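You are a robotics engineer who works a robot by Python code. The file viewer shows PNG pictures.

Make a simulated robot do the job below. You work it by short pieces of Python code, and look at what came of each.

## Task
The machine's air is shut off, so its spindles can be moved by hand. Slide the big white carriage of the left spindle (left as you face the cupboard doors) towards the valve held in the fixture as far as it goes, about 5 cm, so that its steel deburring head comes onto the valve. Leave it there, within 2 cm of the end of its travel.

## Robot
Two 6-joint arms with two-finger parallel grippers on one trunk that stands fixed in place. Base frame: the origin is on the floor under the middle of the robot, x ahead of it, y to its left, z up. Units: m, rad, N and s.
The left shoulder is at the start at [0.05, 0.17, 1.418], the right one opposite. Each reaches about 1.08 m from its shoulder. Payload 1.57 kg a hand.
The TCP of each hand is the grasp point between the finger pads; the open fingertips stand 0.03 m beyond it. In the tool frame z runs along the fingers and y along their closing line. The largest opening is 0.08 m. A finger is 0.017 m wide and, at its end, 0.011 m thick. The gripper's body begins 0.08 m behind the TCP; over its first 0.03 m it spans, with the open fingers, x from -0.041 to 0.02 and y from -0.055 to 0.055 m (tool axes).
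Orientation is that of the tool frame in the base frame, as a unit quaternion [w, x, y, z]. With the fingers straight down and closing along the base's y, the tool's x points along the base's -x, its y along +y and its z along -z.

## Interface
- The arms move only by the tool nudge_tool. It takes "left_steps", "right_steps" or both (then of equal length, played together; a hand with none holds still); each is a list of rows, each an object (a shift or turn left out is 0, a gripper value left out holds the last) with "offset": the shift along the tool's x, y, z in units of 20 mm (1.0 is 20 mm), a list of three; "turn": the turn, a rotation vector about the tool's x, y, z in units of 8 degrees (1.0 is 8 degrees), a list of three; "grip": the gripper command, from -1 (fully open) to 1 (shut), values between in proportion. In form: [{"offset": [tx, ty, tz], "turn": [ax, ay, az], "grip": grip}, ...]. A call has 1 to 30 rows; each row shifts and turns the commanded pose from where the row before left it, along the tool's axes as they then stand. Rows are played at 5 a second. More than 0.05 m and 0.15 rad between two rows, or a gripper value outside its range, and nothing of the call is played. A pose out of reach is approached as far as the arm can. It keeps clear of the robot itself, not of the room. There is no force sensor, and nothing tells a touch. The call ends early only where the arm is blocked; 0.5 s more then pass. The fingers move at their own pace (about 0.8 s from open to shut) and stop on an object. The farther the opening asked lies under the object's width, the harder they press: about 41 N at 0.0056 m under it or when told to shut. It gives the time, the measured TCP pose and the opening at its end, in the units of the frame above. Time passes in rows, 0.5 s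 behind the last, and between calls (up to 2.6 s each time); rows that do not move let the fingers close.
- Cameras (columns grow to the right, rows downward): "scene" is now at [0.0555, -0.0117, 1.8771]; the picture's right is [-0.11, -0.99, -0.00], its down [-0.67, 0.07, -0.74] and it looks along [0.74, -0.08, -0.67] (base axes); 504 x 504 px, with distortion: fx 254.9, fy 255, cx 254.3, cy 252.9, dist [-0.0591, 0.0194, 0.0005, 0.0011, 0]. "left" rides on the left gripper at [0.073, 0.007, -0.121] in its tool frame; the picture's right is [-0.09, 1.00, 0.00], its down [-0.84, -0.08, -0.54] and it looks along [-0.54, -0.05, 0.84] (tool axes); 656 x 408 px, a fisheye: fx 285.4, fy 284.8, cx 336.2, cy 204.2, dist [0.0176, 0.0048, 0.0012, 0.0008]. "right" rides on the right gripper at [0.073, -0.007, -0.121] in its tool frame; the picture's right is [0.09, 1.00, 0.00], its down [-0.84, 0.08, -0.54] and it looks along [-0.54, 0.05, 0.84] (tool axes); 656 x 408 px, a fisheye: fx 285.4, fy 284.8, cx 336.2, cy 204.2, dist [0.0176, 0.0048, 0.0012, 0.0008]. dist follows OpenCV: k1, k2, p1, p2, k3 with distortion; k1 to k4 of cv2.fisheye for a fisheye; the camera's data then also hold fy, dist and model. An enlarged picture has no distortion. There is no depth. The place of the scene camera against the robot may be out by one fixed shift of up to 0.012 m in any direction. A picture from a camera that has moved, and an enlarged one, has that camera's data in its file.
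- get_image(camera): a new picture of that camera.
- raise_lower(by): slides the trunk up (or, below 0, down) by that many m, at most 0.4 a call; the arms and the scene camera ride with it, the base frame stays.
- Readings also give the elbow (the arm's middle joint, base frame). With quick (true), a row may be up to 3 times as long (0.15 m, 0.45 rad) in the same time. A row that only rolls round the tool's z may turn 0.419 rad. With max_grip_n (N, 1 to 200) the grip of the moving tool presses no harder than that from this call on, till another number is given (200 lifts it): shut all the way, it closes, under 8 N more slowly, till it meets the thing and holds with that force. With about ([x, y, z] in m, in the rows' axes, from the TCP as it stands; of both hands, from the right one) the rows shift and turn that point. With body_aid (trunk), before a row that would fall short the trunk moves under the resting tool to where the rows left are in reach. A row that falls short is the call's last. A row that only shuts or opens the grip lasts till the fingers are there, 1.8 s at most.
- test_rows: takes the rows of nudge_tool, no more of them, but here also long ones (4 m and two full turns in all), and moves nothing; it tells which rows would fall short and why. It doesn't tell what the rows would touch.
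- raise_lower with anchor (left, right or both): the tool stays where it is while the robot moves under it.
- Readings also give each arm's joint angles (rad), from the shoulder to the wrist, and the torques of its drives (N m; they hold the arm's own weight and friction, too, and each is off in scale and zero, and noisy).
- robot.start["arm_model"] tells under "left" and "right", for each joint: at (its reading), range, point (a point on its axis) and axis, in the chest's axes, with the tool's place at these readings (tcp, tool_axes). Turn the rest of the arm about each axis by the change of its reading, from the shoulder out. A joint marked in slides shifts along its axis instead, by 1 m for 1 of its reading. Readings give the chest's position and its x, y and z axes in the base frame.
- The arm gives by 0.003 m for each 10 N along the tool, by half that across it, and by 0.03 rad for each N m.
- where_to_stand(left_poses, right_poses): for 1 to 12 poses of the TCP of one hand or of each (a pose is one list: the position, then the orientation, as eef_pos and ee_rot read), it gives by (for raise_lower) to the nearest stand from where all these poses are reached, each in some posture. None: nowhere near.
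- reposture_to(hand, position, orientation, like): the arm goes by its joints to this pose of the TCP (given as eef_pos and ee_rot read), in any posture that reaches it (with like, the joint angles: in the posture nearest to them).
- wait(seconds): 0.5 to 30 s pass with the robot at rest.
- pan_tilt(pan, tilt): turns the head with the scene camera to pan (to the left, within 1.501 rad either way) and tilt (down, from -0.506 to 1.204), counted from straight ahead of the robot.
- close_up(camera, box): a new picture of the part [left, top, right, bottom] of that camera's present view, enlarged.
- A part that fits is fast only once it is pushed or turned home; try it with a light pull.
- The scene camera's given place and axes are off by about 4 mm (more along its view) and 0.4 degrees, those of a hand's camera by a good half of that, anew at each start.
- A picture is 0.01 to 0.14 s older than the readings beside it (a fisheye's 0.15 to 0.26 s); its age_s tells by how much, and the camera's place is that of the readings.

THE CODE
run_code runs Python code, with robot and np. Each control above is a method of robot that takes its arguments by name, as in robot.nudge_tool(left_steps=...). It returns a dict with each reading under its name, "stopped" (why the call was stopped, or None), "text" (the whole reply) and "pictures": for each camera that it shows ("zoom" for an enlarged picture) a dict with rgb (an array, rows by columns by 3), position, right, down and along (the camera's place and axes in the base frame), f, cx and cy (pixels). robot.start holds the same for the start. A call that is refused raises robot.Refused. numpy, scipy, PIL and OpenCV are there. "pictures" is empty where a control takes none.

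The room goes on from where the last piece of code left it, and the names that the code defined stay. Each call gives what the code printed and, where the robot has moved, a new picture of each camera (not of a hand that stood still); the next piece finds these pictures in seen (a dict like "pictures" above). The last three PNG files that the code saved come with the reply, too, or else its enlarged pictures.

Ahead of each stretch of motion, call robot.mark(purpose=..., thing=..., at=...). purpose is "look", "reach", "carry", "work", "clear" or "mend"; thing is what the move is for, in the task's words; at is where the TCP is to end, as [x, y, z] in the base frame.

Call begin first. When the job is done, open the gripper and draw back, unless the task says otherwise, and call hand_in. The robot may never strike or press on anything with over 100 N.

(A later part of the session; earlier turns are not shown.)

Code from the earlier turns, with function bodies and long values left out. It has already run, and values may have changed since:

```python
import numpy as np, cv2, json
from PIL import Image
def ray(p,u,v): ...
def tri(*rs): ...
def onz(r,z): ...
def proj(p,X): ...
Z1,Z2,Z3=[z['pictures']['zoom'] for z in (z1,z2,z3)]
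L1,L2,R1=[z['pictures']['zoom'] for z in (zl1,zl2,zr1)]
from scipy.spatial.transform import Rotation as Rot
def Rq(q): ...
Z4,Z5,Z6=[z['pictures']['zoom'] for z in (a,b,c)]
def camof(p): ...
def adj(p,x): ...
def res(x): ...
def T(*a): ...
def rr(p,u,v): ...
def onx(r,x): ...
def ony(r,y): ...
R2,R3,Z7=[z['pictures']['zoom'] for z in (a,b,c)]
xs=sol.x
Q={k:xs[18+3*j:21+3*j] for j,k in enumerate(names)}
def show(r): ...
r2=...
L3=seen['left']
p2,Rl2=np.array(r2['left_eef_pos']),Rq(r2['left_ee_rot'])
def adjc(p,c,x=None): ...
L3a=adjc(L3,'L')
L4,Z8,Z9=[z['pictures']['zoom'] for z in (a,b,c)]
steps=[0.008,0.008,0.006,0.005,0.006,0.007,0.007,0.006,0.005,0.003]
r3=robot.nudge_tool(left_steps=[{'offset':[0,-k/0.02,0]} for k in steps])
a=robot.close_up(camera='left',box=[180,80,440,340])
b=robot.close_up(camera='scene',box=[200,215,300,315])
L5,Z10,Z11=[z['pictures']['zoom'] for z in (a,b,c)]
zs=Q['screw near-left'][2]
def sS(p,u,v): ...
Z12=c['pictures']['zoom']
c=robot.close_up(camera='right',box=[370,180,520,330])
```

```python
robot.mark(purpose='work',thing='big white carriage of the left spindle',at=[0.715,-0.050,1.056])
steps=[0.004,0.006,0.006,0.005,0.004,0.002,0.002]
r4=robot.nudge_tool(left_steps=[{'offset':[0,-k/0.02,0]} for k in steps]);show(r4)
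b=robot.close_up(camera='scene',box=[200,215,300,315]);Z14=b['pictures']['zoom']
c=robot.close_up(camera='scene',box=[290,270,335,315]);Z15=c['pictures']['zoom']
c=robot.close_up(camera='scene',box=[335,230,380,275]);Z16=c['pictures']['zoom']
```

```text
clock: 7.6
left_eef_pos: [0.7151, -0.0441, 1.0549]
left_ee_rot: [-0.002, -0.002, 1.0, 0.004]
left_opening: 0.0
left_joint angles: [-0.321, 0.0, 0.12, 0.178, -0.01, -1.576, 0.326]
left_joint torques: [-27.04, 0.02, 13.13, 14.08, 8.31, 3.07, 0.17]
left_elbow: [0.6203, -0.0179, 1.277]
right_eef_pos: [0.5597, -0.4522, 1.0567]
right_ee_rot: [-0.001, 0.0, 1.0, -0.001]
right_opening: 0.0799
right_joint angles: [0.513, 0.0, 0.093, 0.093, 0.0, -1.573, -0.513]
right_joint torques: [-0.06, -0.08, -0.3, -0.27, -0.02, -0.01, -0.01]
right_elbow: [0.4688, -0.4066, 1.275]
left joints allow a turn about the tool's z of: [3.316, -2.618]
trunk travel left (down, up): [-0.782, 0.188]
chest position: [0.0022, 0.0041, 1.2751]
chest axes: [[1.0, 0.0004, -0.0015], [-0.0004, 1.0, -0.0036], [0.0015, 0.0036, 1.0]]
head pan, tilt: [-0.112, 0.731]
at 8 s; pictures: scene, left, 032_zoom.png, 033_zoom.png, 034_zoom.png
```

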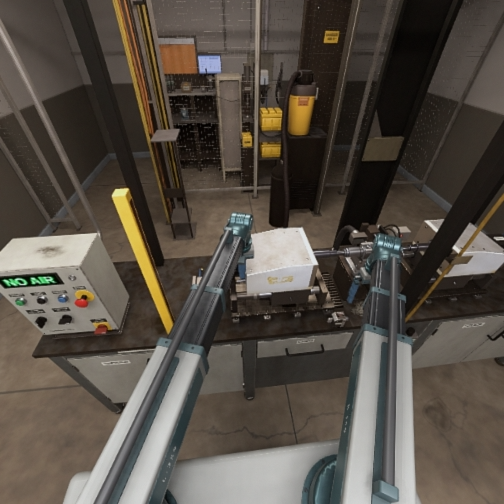

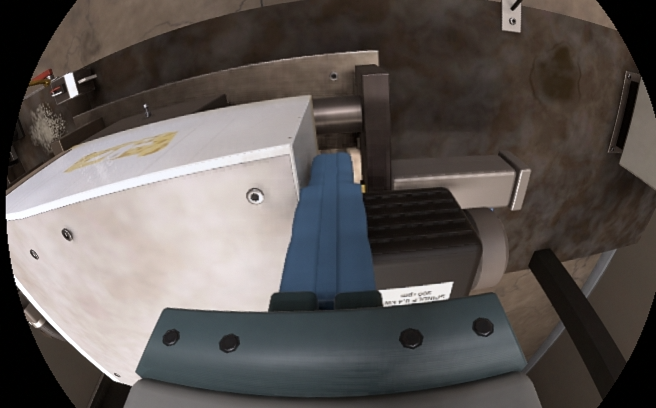

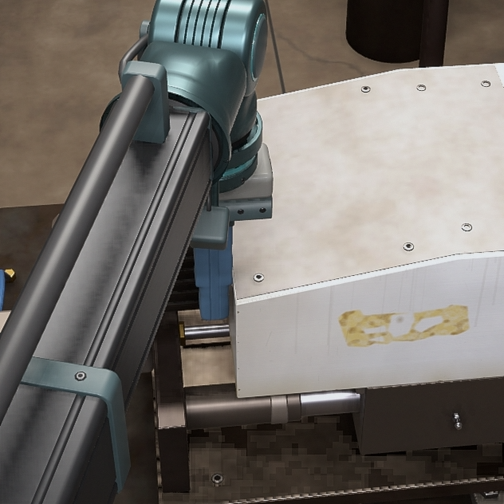

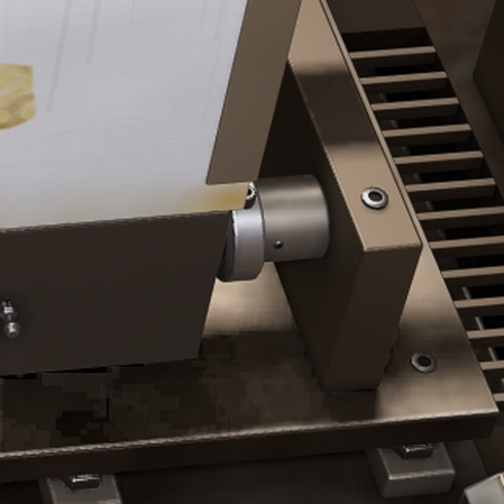

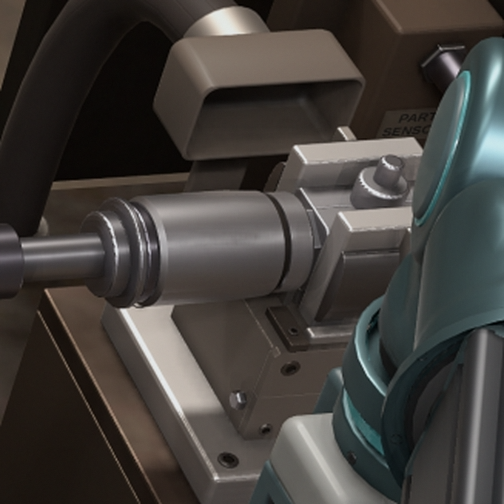

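```python
print('screw now',onz(sS(Z14,258.5,277.5),zs),'fixed',onz(sS(Z14,217,478.5),0.864))
c=robot.close_up(camera='scene',box=[300,283,326,309]);Z17=c['pictures']['zoom']
c=robot.close_up(camera='right',box=[380,200,460,300]);R6=c['pictures']['zoom']
for nm,p,pp in [('start',Z5,[(120,179),(106,262)]),('mid',Z12,[(172,215),(146,361)]),('now',Z15,[(227,212),(197,358)])]:
    print(nm,[onx(sS(p,*q),0.685) for q in pp])
print('collar front, left edge / right edge',onx(sS(Z15,233,245),0.688),onx(sS(Z15,262,243),0.688))
print('collar mid', onx(sS(Z12,226,240),0.688),onx(sS(Z12,257,240),0.688))
print('block corner tri',tri(sS(Z5,106,262),rr(R2,494,340)))
im=Image.fromarray(Z17['rgb']);g=(np.clip((np.asarray(im)/255.)**0.55,0,1)*255).astype(np.uint8)
Image.fromarray(g).resize((900,900),Image.LANCZOS).save('stop.png')
Image.fromarray((np.clip((R6['rgb']/255.)**0.6,0,1)*255).astype(np.uint8)).save('stop_r.png')
```

```text
screw now [ 0.7009 -0.076   1.0752] fixed [ 0.6799 -0.0399  0.864 ]
start [array([ 0.685 , -0.2671,  0.9551]), array([ 0.685 , -0.268 ,  0.8773])]
mid [array([ 0.685 , -0.2933,  0.9602]), array([ 0.685 , -0.2956,  0.8744])]
now [array([ 0.685 , -0.3112,  0.96  ]), array([ 0.685 , -0.3133,  0.8742])]
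collar front, left edge / right edge [ 0.688 -0.318  0.937] [ 0.688  -0.3289  0.9368]
collar mid [ 0.688  -0.3172  0.9396] [ 0.688  -0.329   0.9381]
block corner tri (array([ 0.6817, -0.2665,  0.8833]), [0.0003040000128586444, 0.0003040000128585029])
at 8 s; pictures: stop.png, stop_r.png
```

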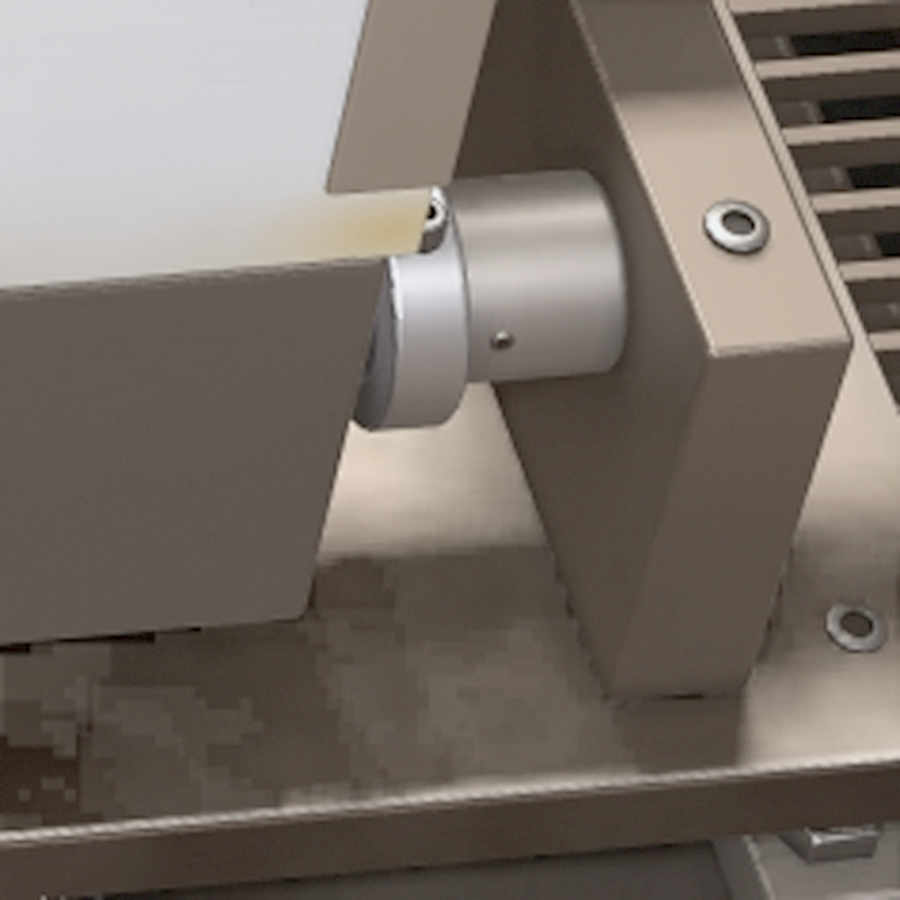

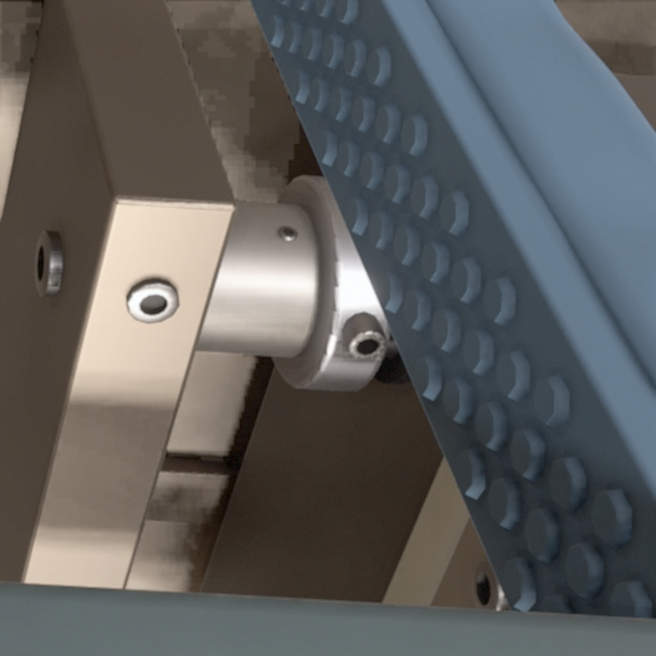

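```python
robot.mark(purpose='work',thing='big white carriage of the left spindle',at=[0.715,-0.048,1.056])
r5=robot.nudge_tool(left_steps=[{'offset':[0,-k/0.02,0]} for k in (0.003,0.0025,0.0015)]);show(r5)
b=robot.close_up(camera='scene',box=[200,215,300,315]);Z18=b['pictures']['zoom']
c=robot.close_up(camera='scene',box=[290,270,335,315]);Z19=c['pictures']['zoom']
c=robot.close_up(camera='right',box=[380,200,460,300]);R7=c['pictures']['zoom']
```

```text
clock: 8.4
left_eef_pos: [0.716, -0.048, 1.0561]
left_ee_rot: [-0.002, -0.002, 1.0, 0.005]
left_opening: 0.0
left_joint angles: [-0.328, 0.0, 0.122, 0.18, -0.012, -1.576, 0.333]
left_joint torques: [-29.92, 0.02, 15.26, 15.9, 9.18, 3.52, 0.19]
left_elbow: [0.619, -0.0232, 1.2744]
right_eef_pos: [0.5599, -0.4519, 1.0569]
right_ee_rot: [-0.001, 0.0, 1.0, -0.001]
right_opening: 0.0799
right_joint angles: [0.513, 0.0, 0.093, 0.093, 0.002, -1.573, -0.513]
right_joint torques: [0.29, -0.06, 0.27, 0.38, -0.02, 0.0, -0.02]
right_elbow: [0.4688, -0.4066, 1.275]
left joints allow a turn about the tool's z of: [3.316, -2.618]
trunk travel left (down, up): [-0.782, 0.188]
chest position: [0.0024, 0.0045, 1.2751]
chest axes: [[1.0, 0.0004, -0.0016], [-0.0004, 1.0, -0.004], [0.0016, 0.0041, 1.0]]
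head pan, tilt: [-0.112, 0.731]
at 8 s; pictures: scene, left, 039_zoom.png, 040_zoom.png, 041_zoom.png
```

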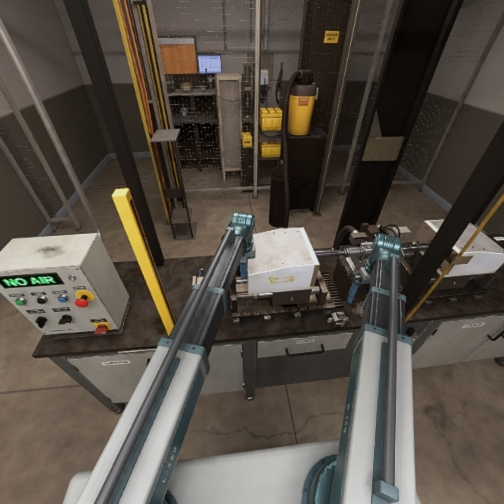

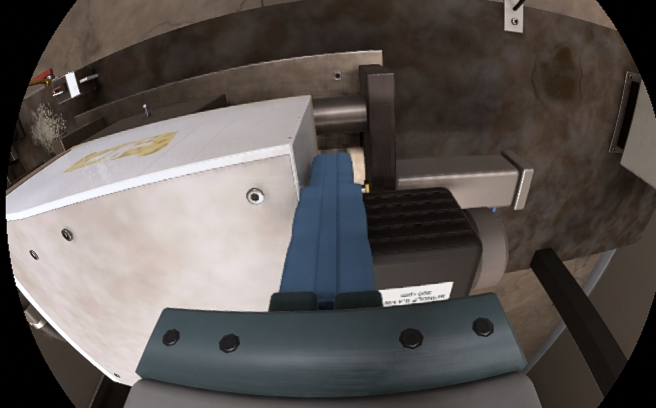

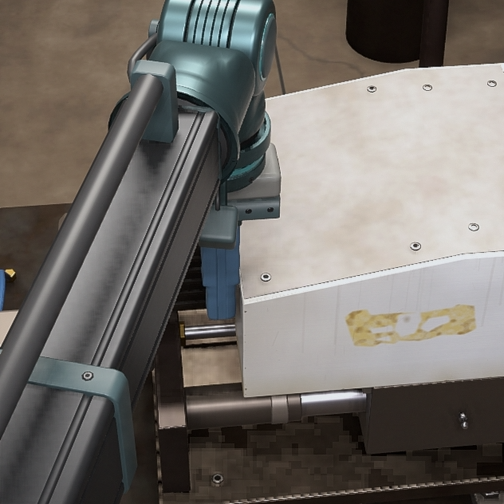

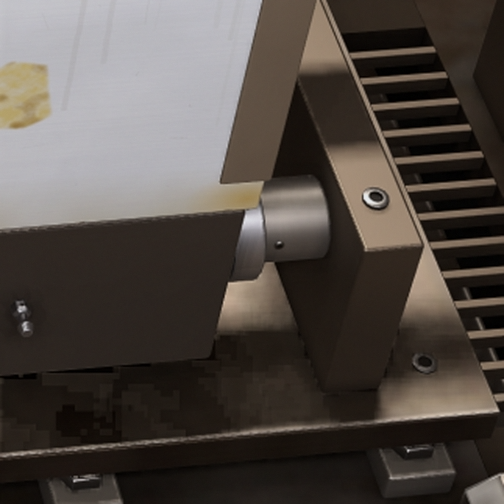

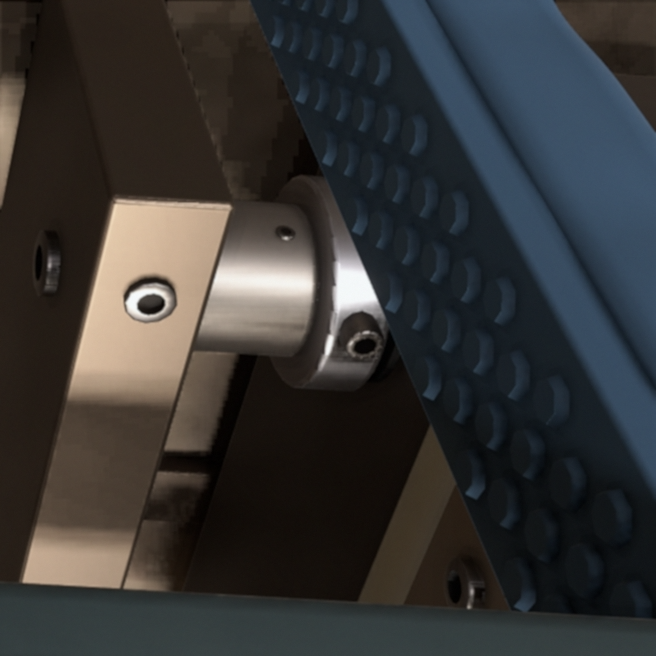

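```python
print('screw at end',onz(sS(Z18,265.5,277),zs))
robot.mark(purpose='clear',thing='big white carriage of the left spindle',at=[0.715,-0.010,1.056])
steps=[0.004,0.005,0.005,0.004,0.004,0.004,0.004,0.004,0.004,0.005,0.006,0.007,0.006]
print(sum(steps))
r6=robot.nudge_tool(left_steps=[{'offset':[0,k/0.02,0]} for k in steps]);show(r6)
b=robot.close_up(camera='scene',box=[200,215,300,315]);Z20=b['pictures']['zoom']
c=robot.close_up(camera='scene',box=[290,270,335,315]);Z21=c['pictures']['zoom']
c=robot.close_up(camera='scene',box=[280,230,380,330]);Z22=c['pictures']['zoom']
```

```text
screw at end [ 0.7011 -0.0808  1.0752]
0.062
clock: 11.5
left_eef_pos: [0.7144, -0.0098, 1.0555]
left_ee_rot: [-0.002, 0.0, 1.0, 0.001]
left_opening: 0.0
left_joint angles: [-0.264, 0.0, 0.115, 0.171, -0.002, -1.573, 0.264]
left_joint torques: [0.28, 0.02, -0.04, -0.11, -0.08, -0.05, -0.04]
left_elbow: [0.6187, 0.0187, 1.2772]
right_eef_pos: [0.5594, -0.4557, 1.0563]
right_ee_rot: [-0.001, 0.0, 1.0, 0.001]
right_opening: 0.0799
right_joint angles: [0.513, 0.0, 0.093, 0.091, 0.0, -1.573, -0.513]
right_joint torques: [0.15, -0.08, -0.03, 0.34, -0.02, -0.01, -0.03]
right_elbow: [0.4688, -0.4066, 1.275]
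left joints allow a turn about the tool's z of: [3.142, -2.618]
trunk travel left (down, up): [-0.782, 0.188]
chest position: [0.0014, -0.001, 1.2759]
chest axes: [[1.0, 0.0, -0.0013], [0.0, 1.0, 0.0007], [0.0013, -0.0007, 1.0]]
head pan, tilt: [-0.112, 0.731]
at 11 s; pictures: scene, right, left, 044_zoom.png, 045_zoom.png, 046_zoom.png
```

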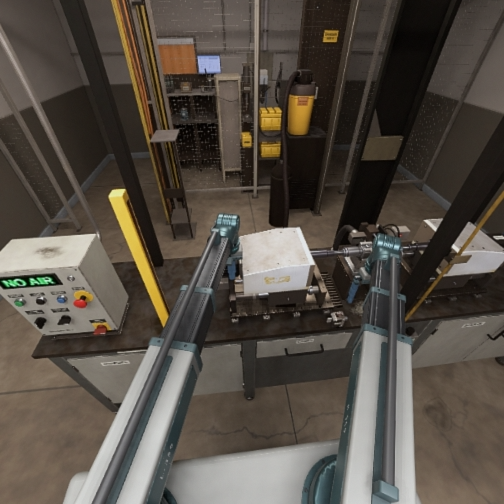

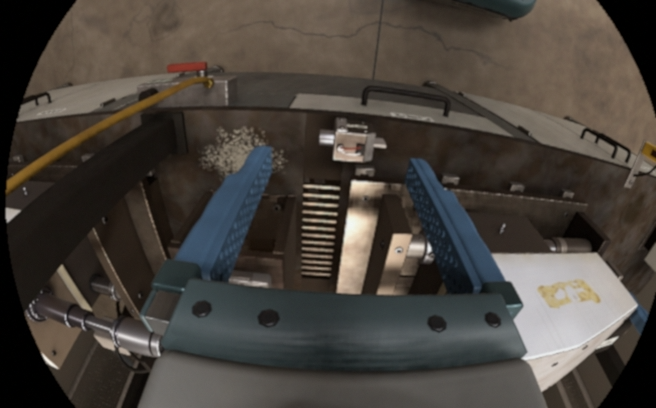

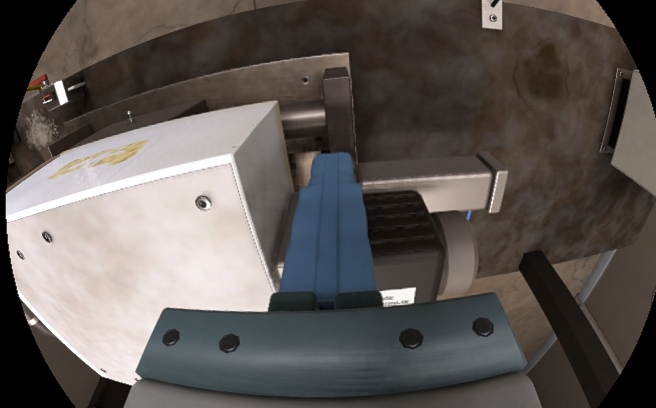

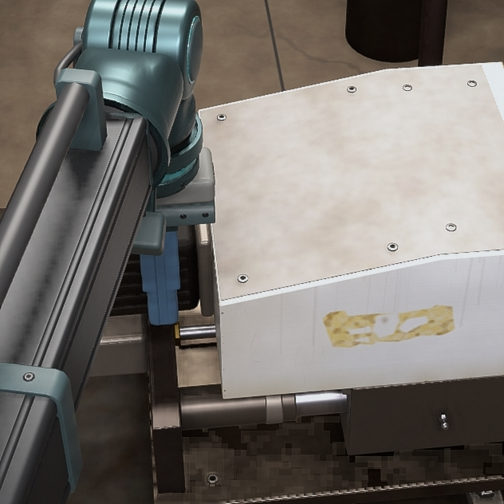

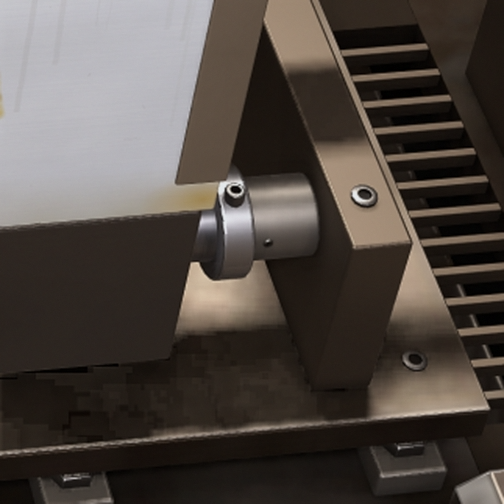

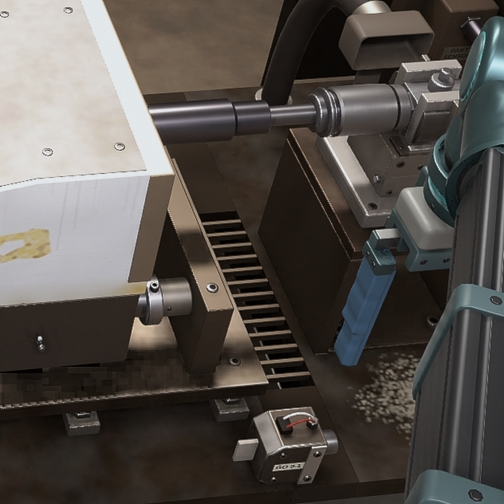

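```python
print('screw now',onz(sS(Z20,243,278.5),zs),'fixed',onz(sS(Z20,212,479),0.864))
print('left cam now',onz(ray(adjc(seen['left'],'L'),204,203),1.072),'before',onz(ray(L3a,209,201),1.072))
print('block',[onx(sS(Z21,*q),0.683) for q in [(200,211),(171,358)]])
print('collar',onx(sS(Z21,222,243),0.688),onx(sS(Z21,253,243),0.688))
print('block at end',[onx(sS(Z19,*q),0.683) for q in [(245,210),(212,357)]])
def adjR(p): return adjc(p,'R')
for nm,p,pp in [('46mm',R6,[(273,372),(203,590)]),('50mm',R7,[(260,352),(182,590)])]:
    print(nm,[onz(ray(adjR(p),*q),0.88) for q in pp])
im=[Image.fromarray((np.clip((p['rgb']/255.)**0.55,0,1)*255).astype(np.uint8)).crop((200,230,460,430)).resize((780,600),Image.LANCZOS) for p in (R6,R7)]
o=Image.new('RGB',(1560,600));o.paste(im[0],(0,0));o.paste(im[1],(780,0));o.save('cmp.png')
```

```text
screw now [ 0.7007 -0.0696  1.0752] fixed [ 0.6797 -0.0397  0.864 ]
left cam now [ 0.7025 -0.07    1.072 ] before [ 0.7013 -0.0314  1.072 ]
block [array([ 0.683 , -0.3046,  0.9629]), array([ 0.683 , -0.3062,  0.8769])]
collar [ 0.688  -0.318   0.9372] [ 0.688  -0.3298  0.9357]
block at end [array([ 0.683 , -0.3165,  0.9631]), array([ 0.683 , -0.3179,  0.8772])]
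46mm [array([ 0.7725, -0.3155,  0.88  ]), array([ 0.8535, -0.3145,  0.88  ])]
50mm [array([ 0.7665, -0.3199,  0.88  ]), array([ 0.8544, -0.3198,  0.88  ])]
at 11 s; pictures: cmp.png
```

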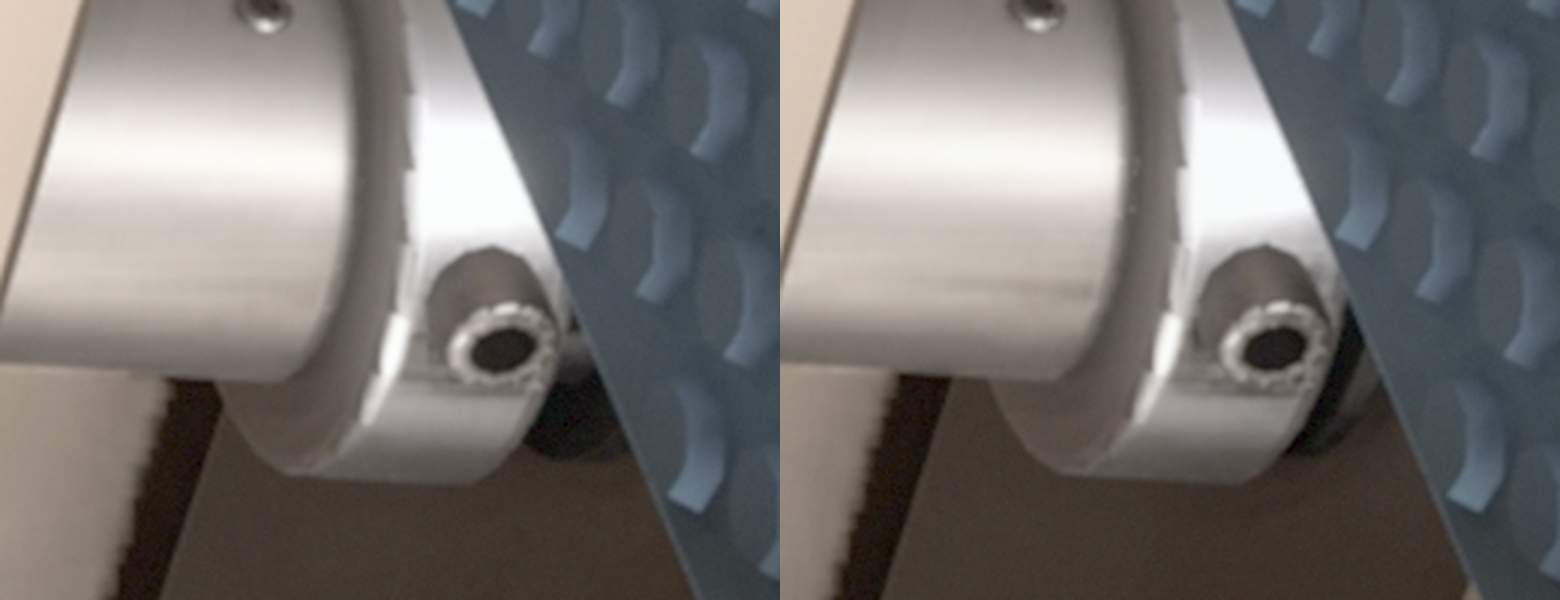

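```python
robot.mark(purpose='clear',thing='big white carriage of the left spindle',at=[0.645,-0.010,1.196])
r7=robot.raise_lower(by=0.14)
print(r7['stopped'],r7['left_eef_pos'])
if r7['stopped'] is None:
    r8=robot.nudge_tool(left_steps=[{'offset':[0.07*k/0.02,0,0],'grip':-1} for k in (0.12,0.24,0.28,0.24,0.12)]);show(r8)
b=robot.close_up(camera='scene',box=[200,240,300,340]);Z23=b['pictures']['zoom']
c=robot.close_up(camera='scene',box=[280,290,340,350]);Z24=c['pictures']['zoom']
c=robot.close_up(camera='scene',box=[315,250,375,310]);Z25=c['pictures']['zoom']
```

```text
None [0.7143, -0.0098, 1.196]
clock: 15.1
left_eef_pos: [0.643, -0.0109, 1.1946]
left_ee_rot: [0.0, -0.001, 1.0, 0.003]
left_opening: 0.0795
left_joint angles: [-0.295, 0.0, 0.082, 0.136, -0.005, -1.569, 0.295]
left_joint torques: [0.49, 0.02, -0.44, -0.4, 0.04, -0.13, -0.05]
left_elbow: [0.5476, 0.018, 1.4148]
right_eef_pos: [0.5603, -0.456, 1.196]
right_ee_rot: [-0.001, 0.0, 1.0, 0.001]
right_opening: 0.0799
right_joint angles: [0.511, 0.0, 0.093, 0.093, 0.0, -1.573, -0.511]
right_joint torques: [-0.23, -0.05, 0.22, 0.3, -0.01, -0.01, -0.01]
right_elbow: [0.4707, -0.405, 1.4164]
left joints allow a turn about the tool's z of: [3.316, -2.618]
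trunk travel left (down, up): [-0.922, 0.048]
chest position: [0.0016, -0.0011, 1.4159]
chest axes: [[1.0, 0.0, -0.0012], [0.0, 1.0, 0.0007], [0.0012, -0.0007, 1.0]]
head pan, tilt: [-0.112, 0.731]
at 15 s; pictures: scene, right, left, 050_zoom.png, 051_zoom.png, 052_zoom.png
```

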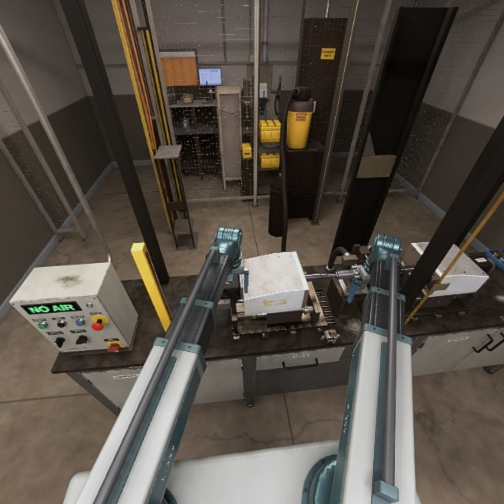

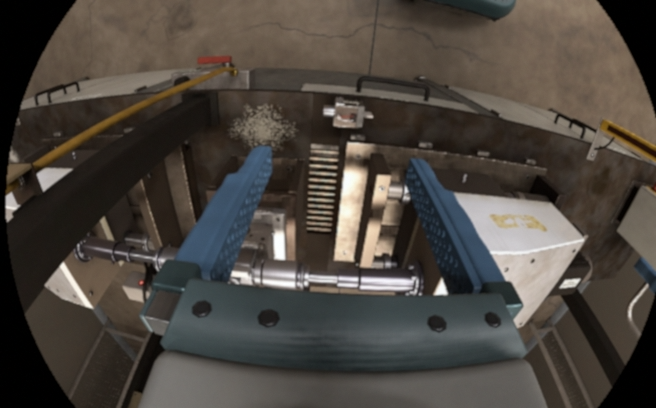

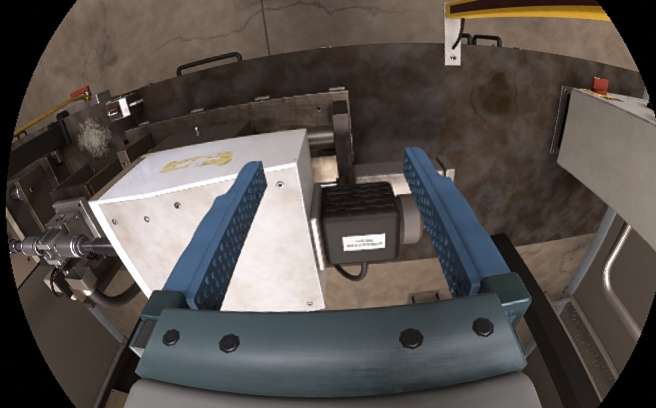

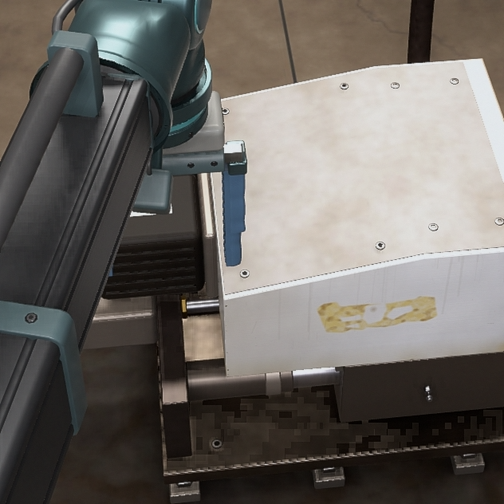

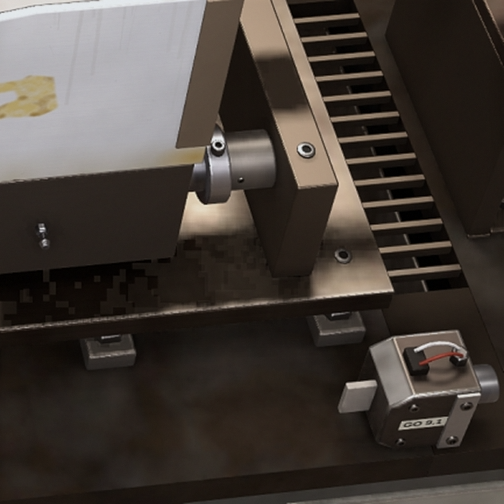

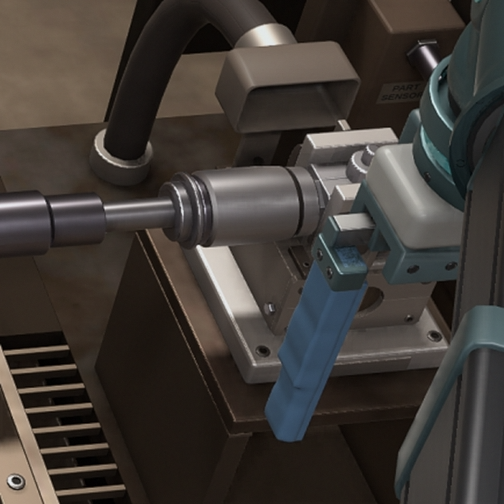

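```python
print('screw start',onz(sS(Z3,196,279),zs),'final',onz(sS(Z23,245,273.5),zs))
print('block',[onx(sS(Z24,*q),0.683) for q in [(193,168),(175,255)]],'collar',onx(sS(Z24,207,185),0.688))
```

```text
screw start [ 0.7016 -0.0304  1.0752] final [ 0.7019 -0.0698  1.0752]
block [array([ 0.683 , -0.305 ,  0.9607]), array([ 0.683 , -0.3059,  0.8797])] collar [ 0.688  -0.3172  0.9365]
at 15 s; pictures: none, as the robot has not moved
```

Request:
hand_in()

```text
Handed in.
```

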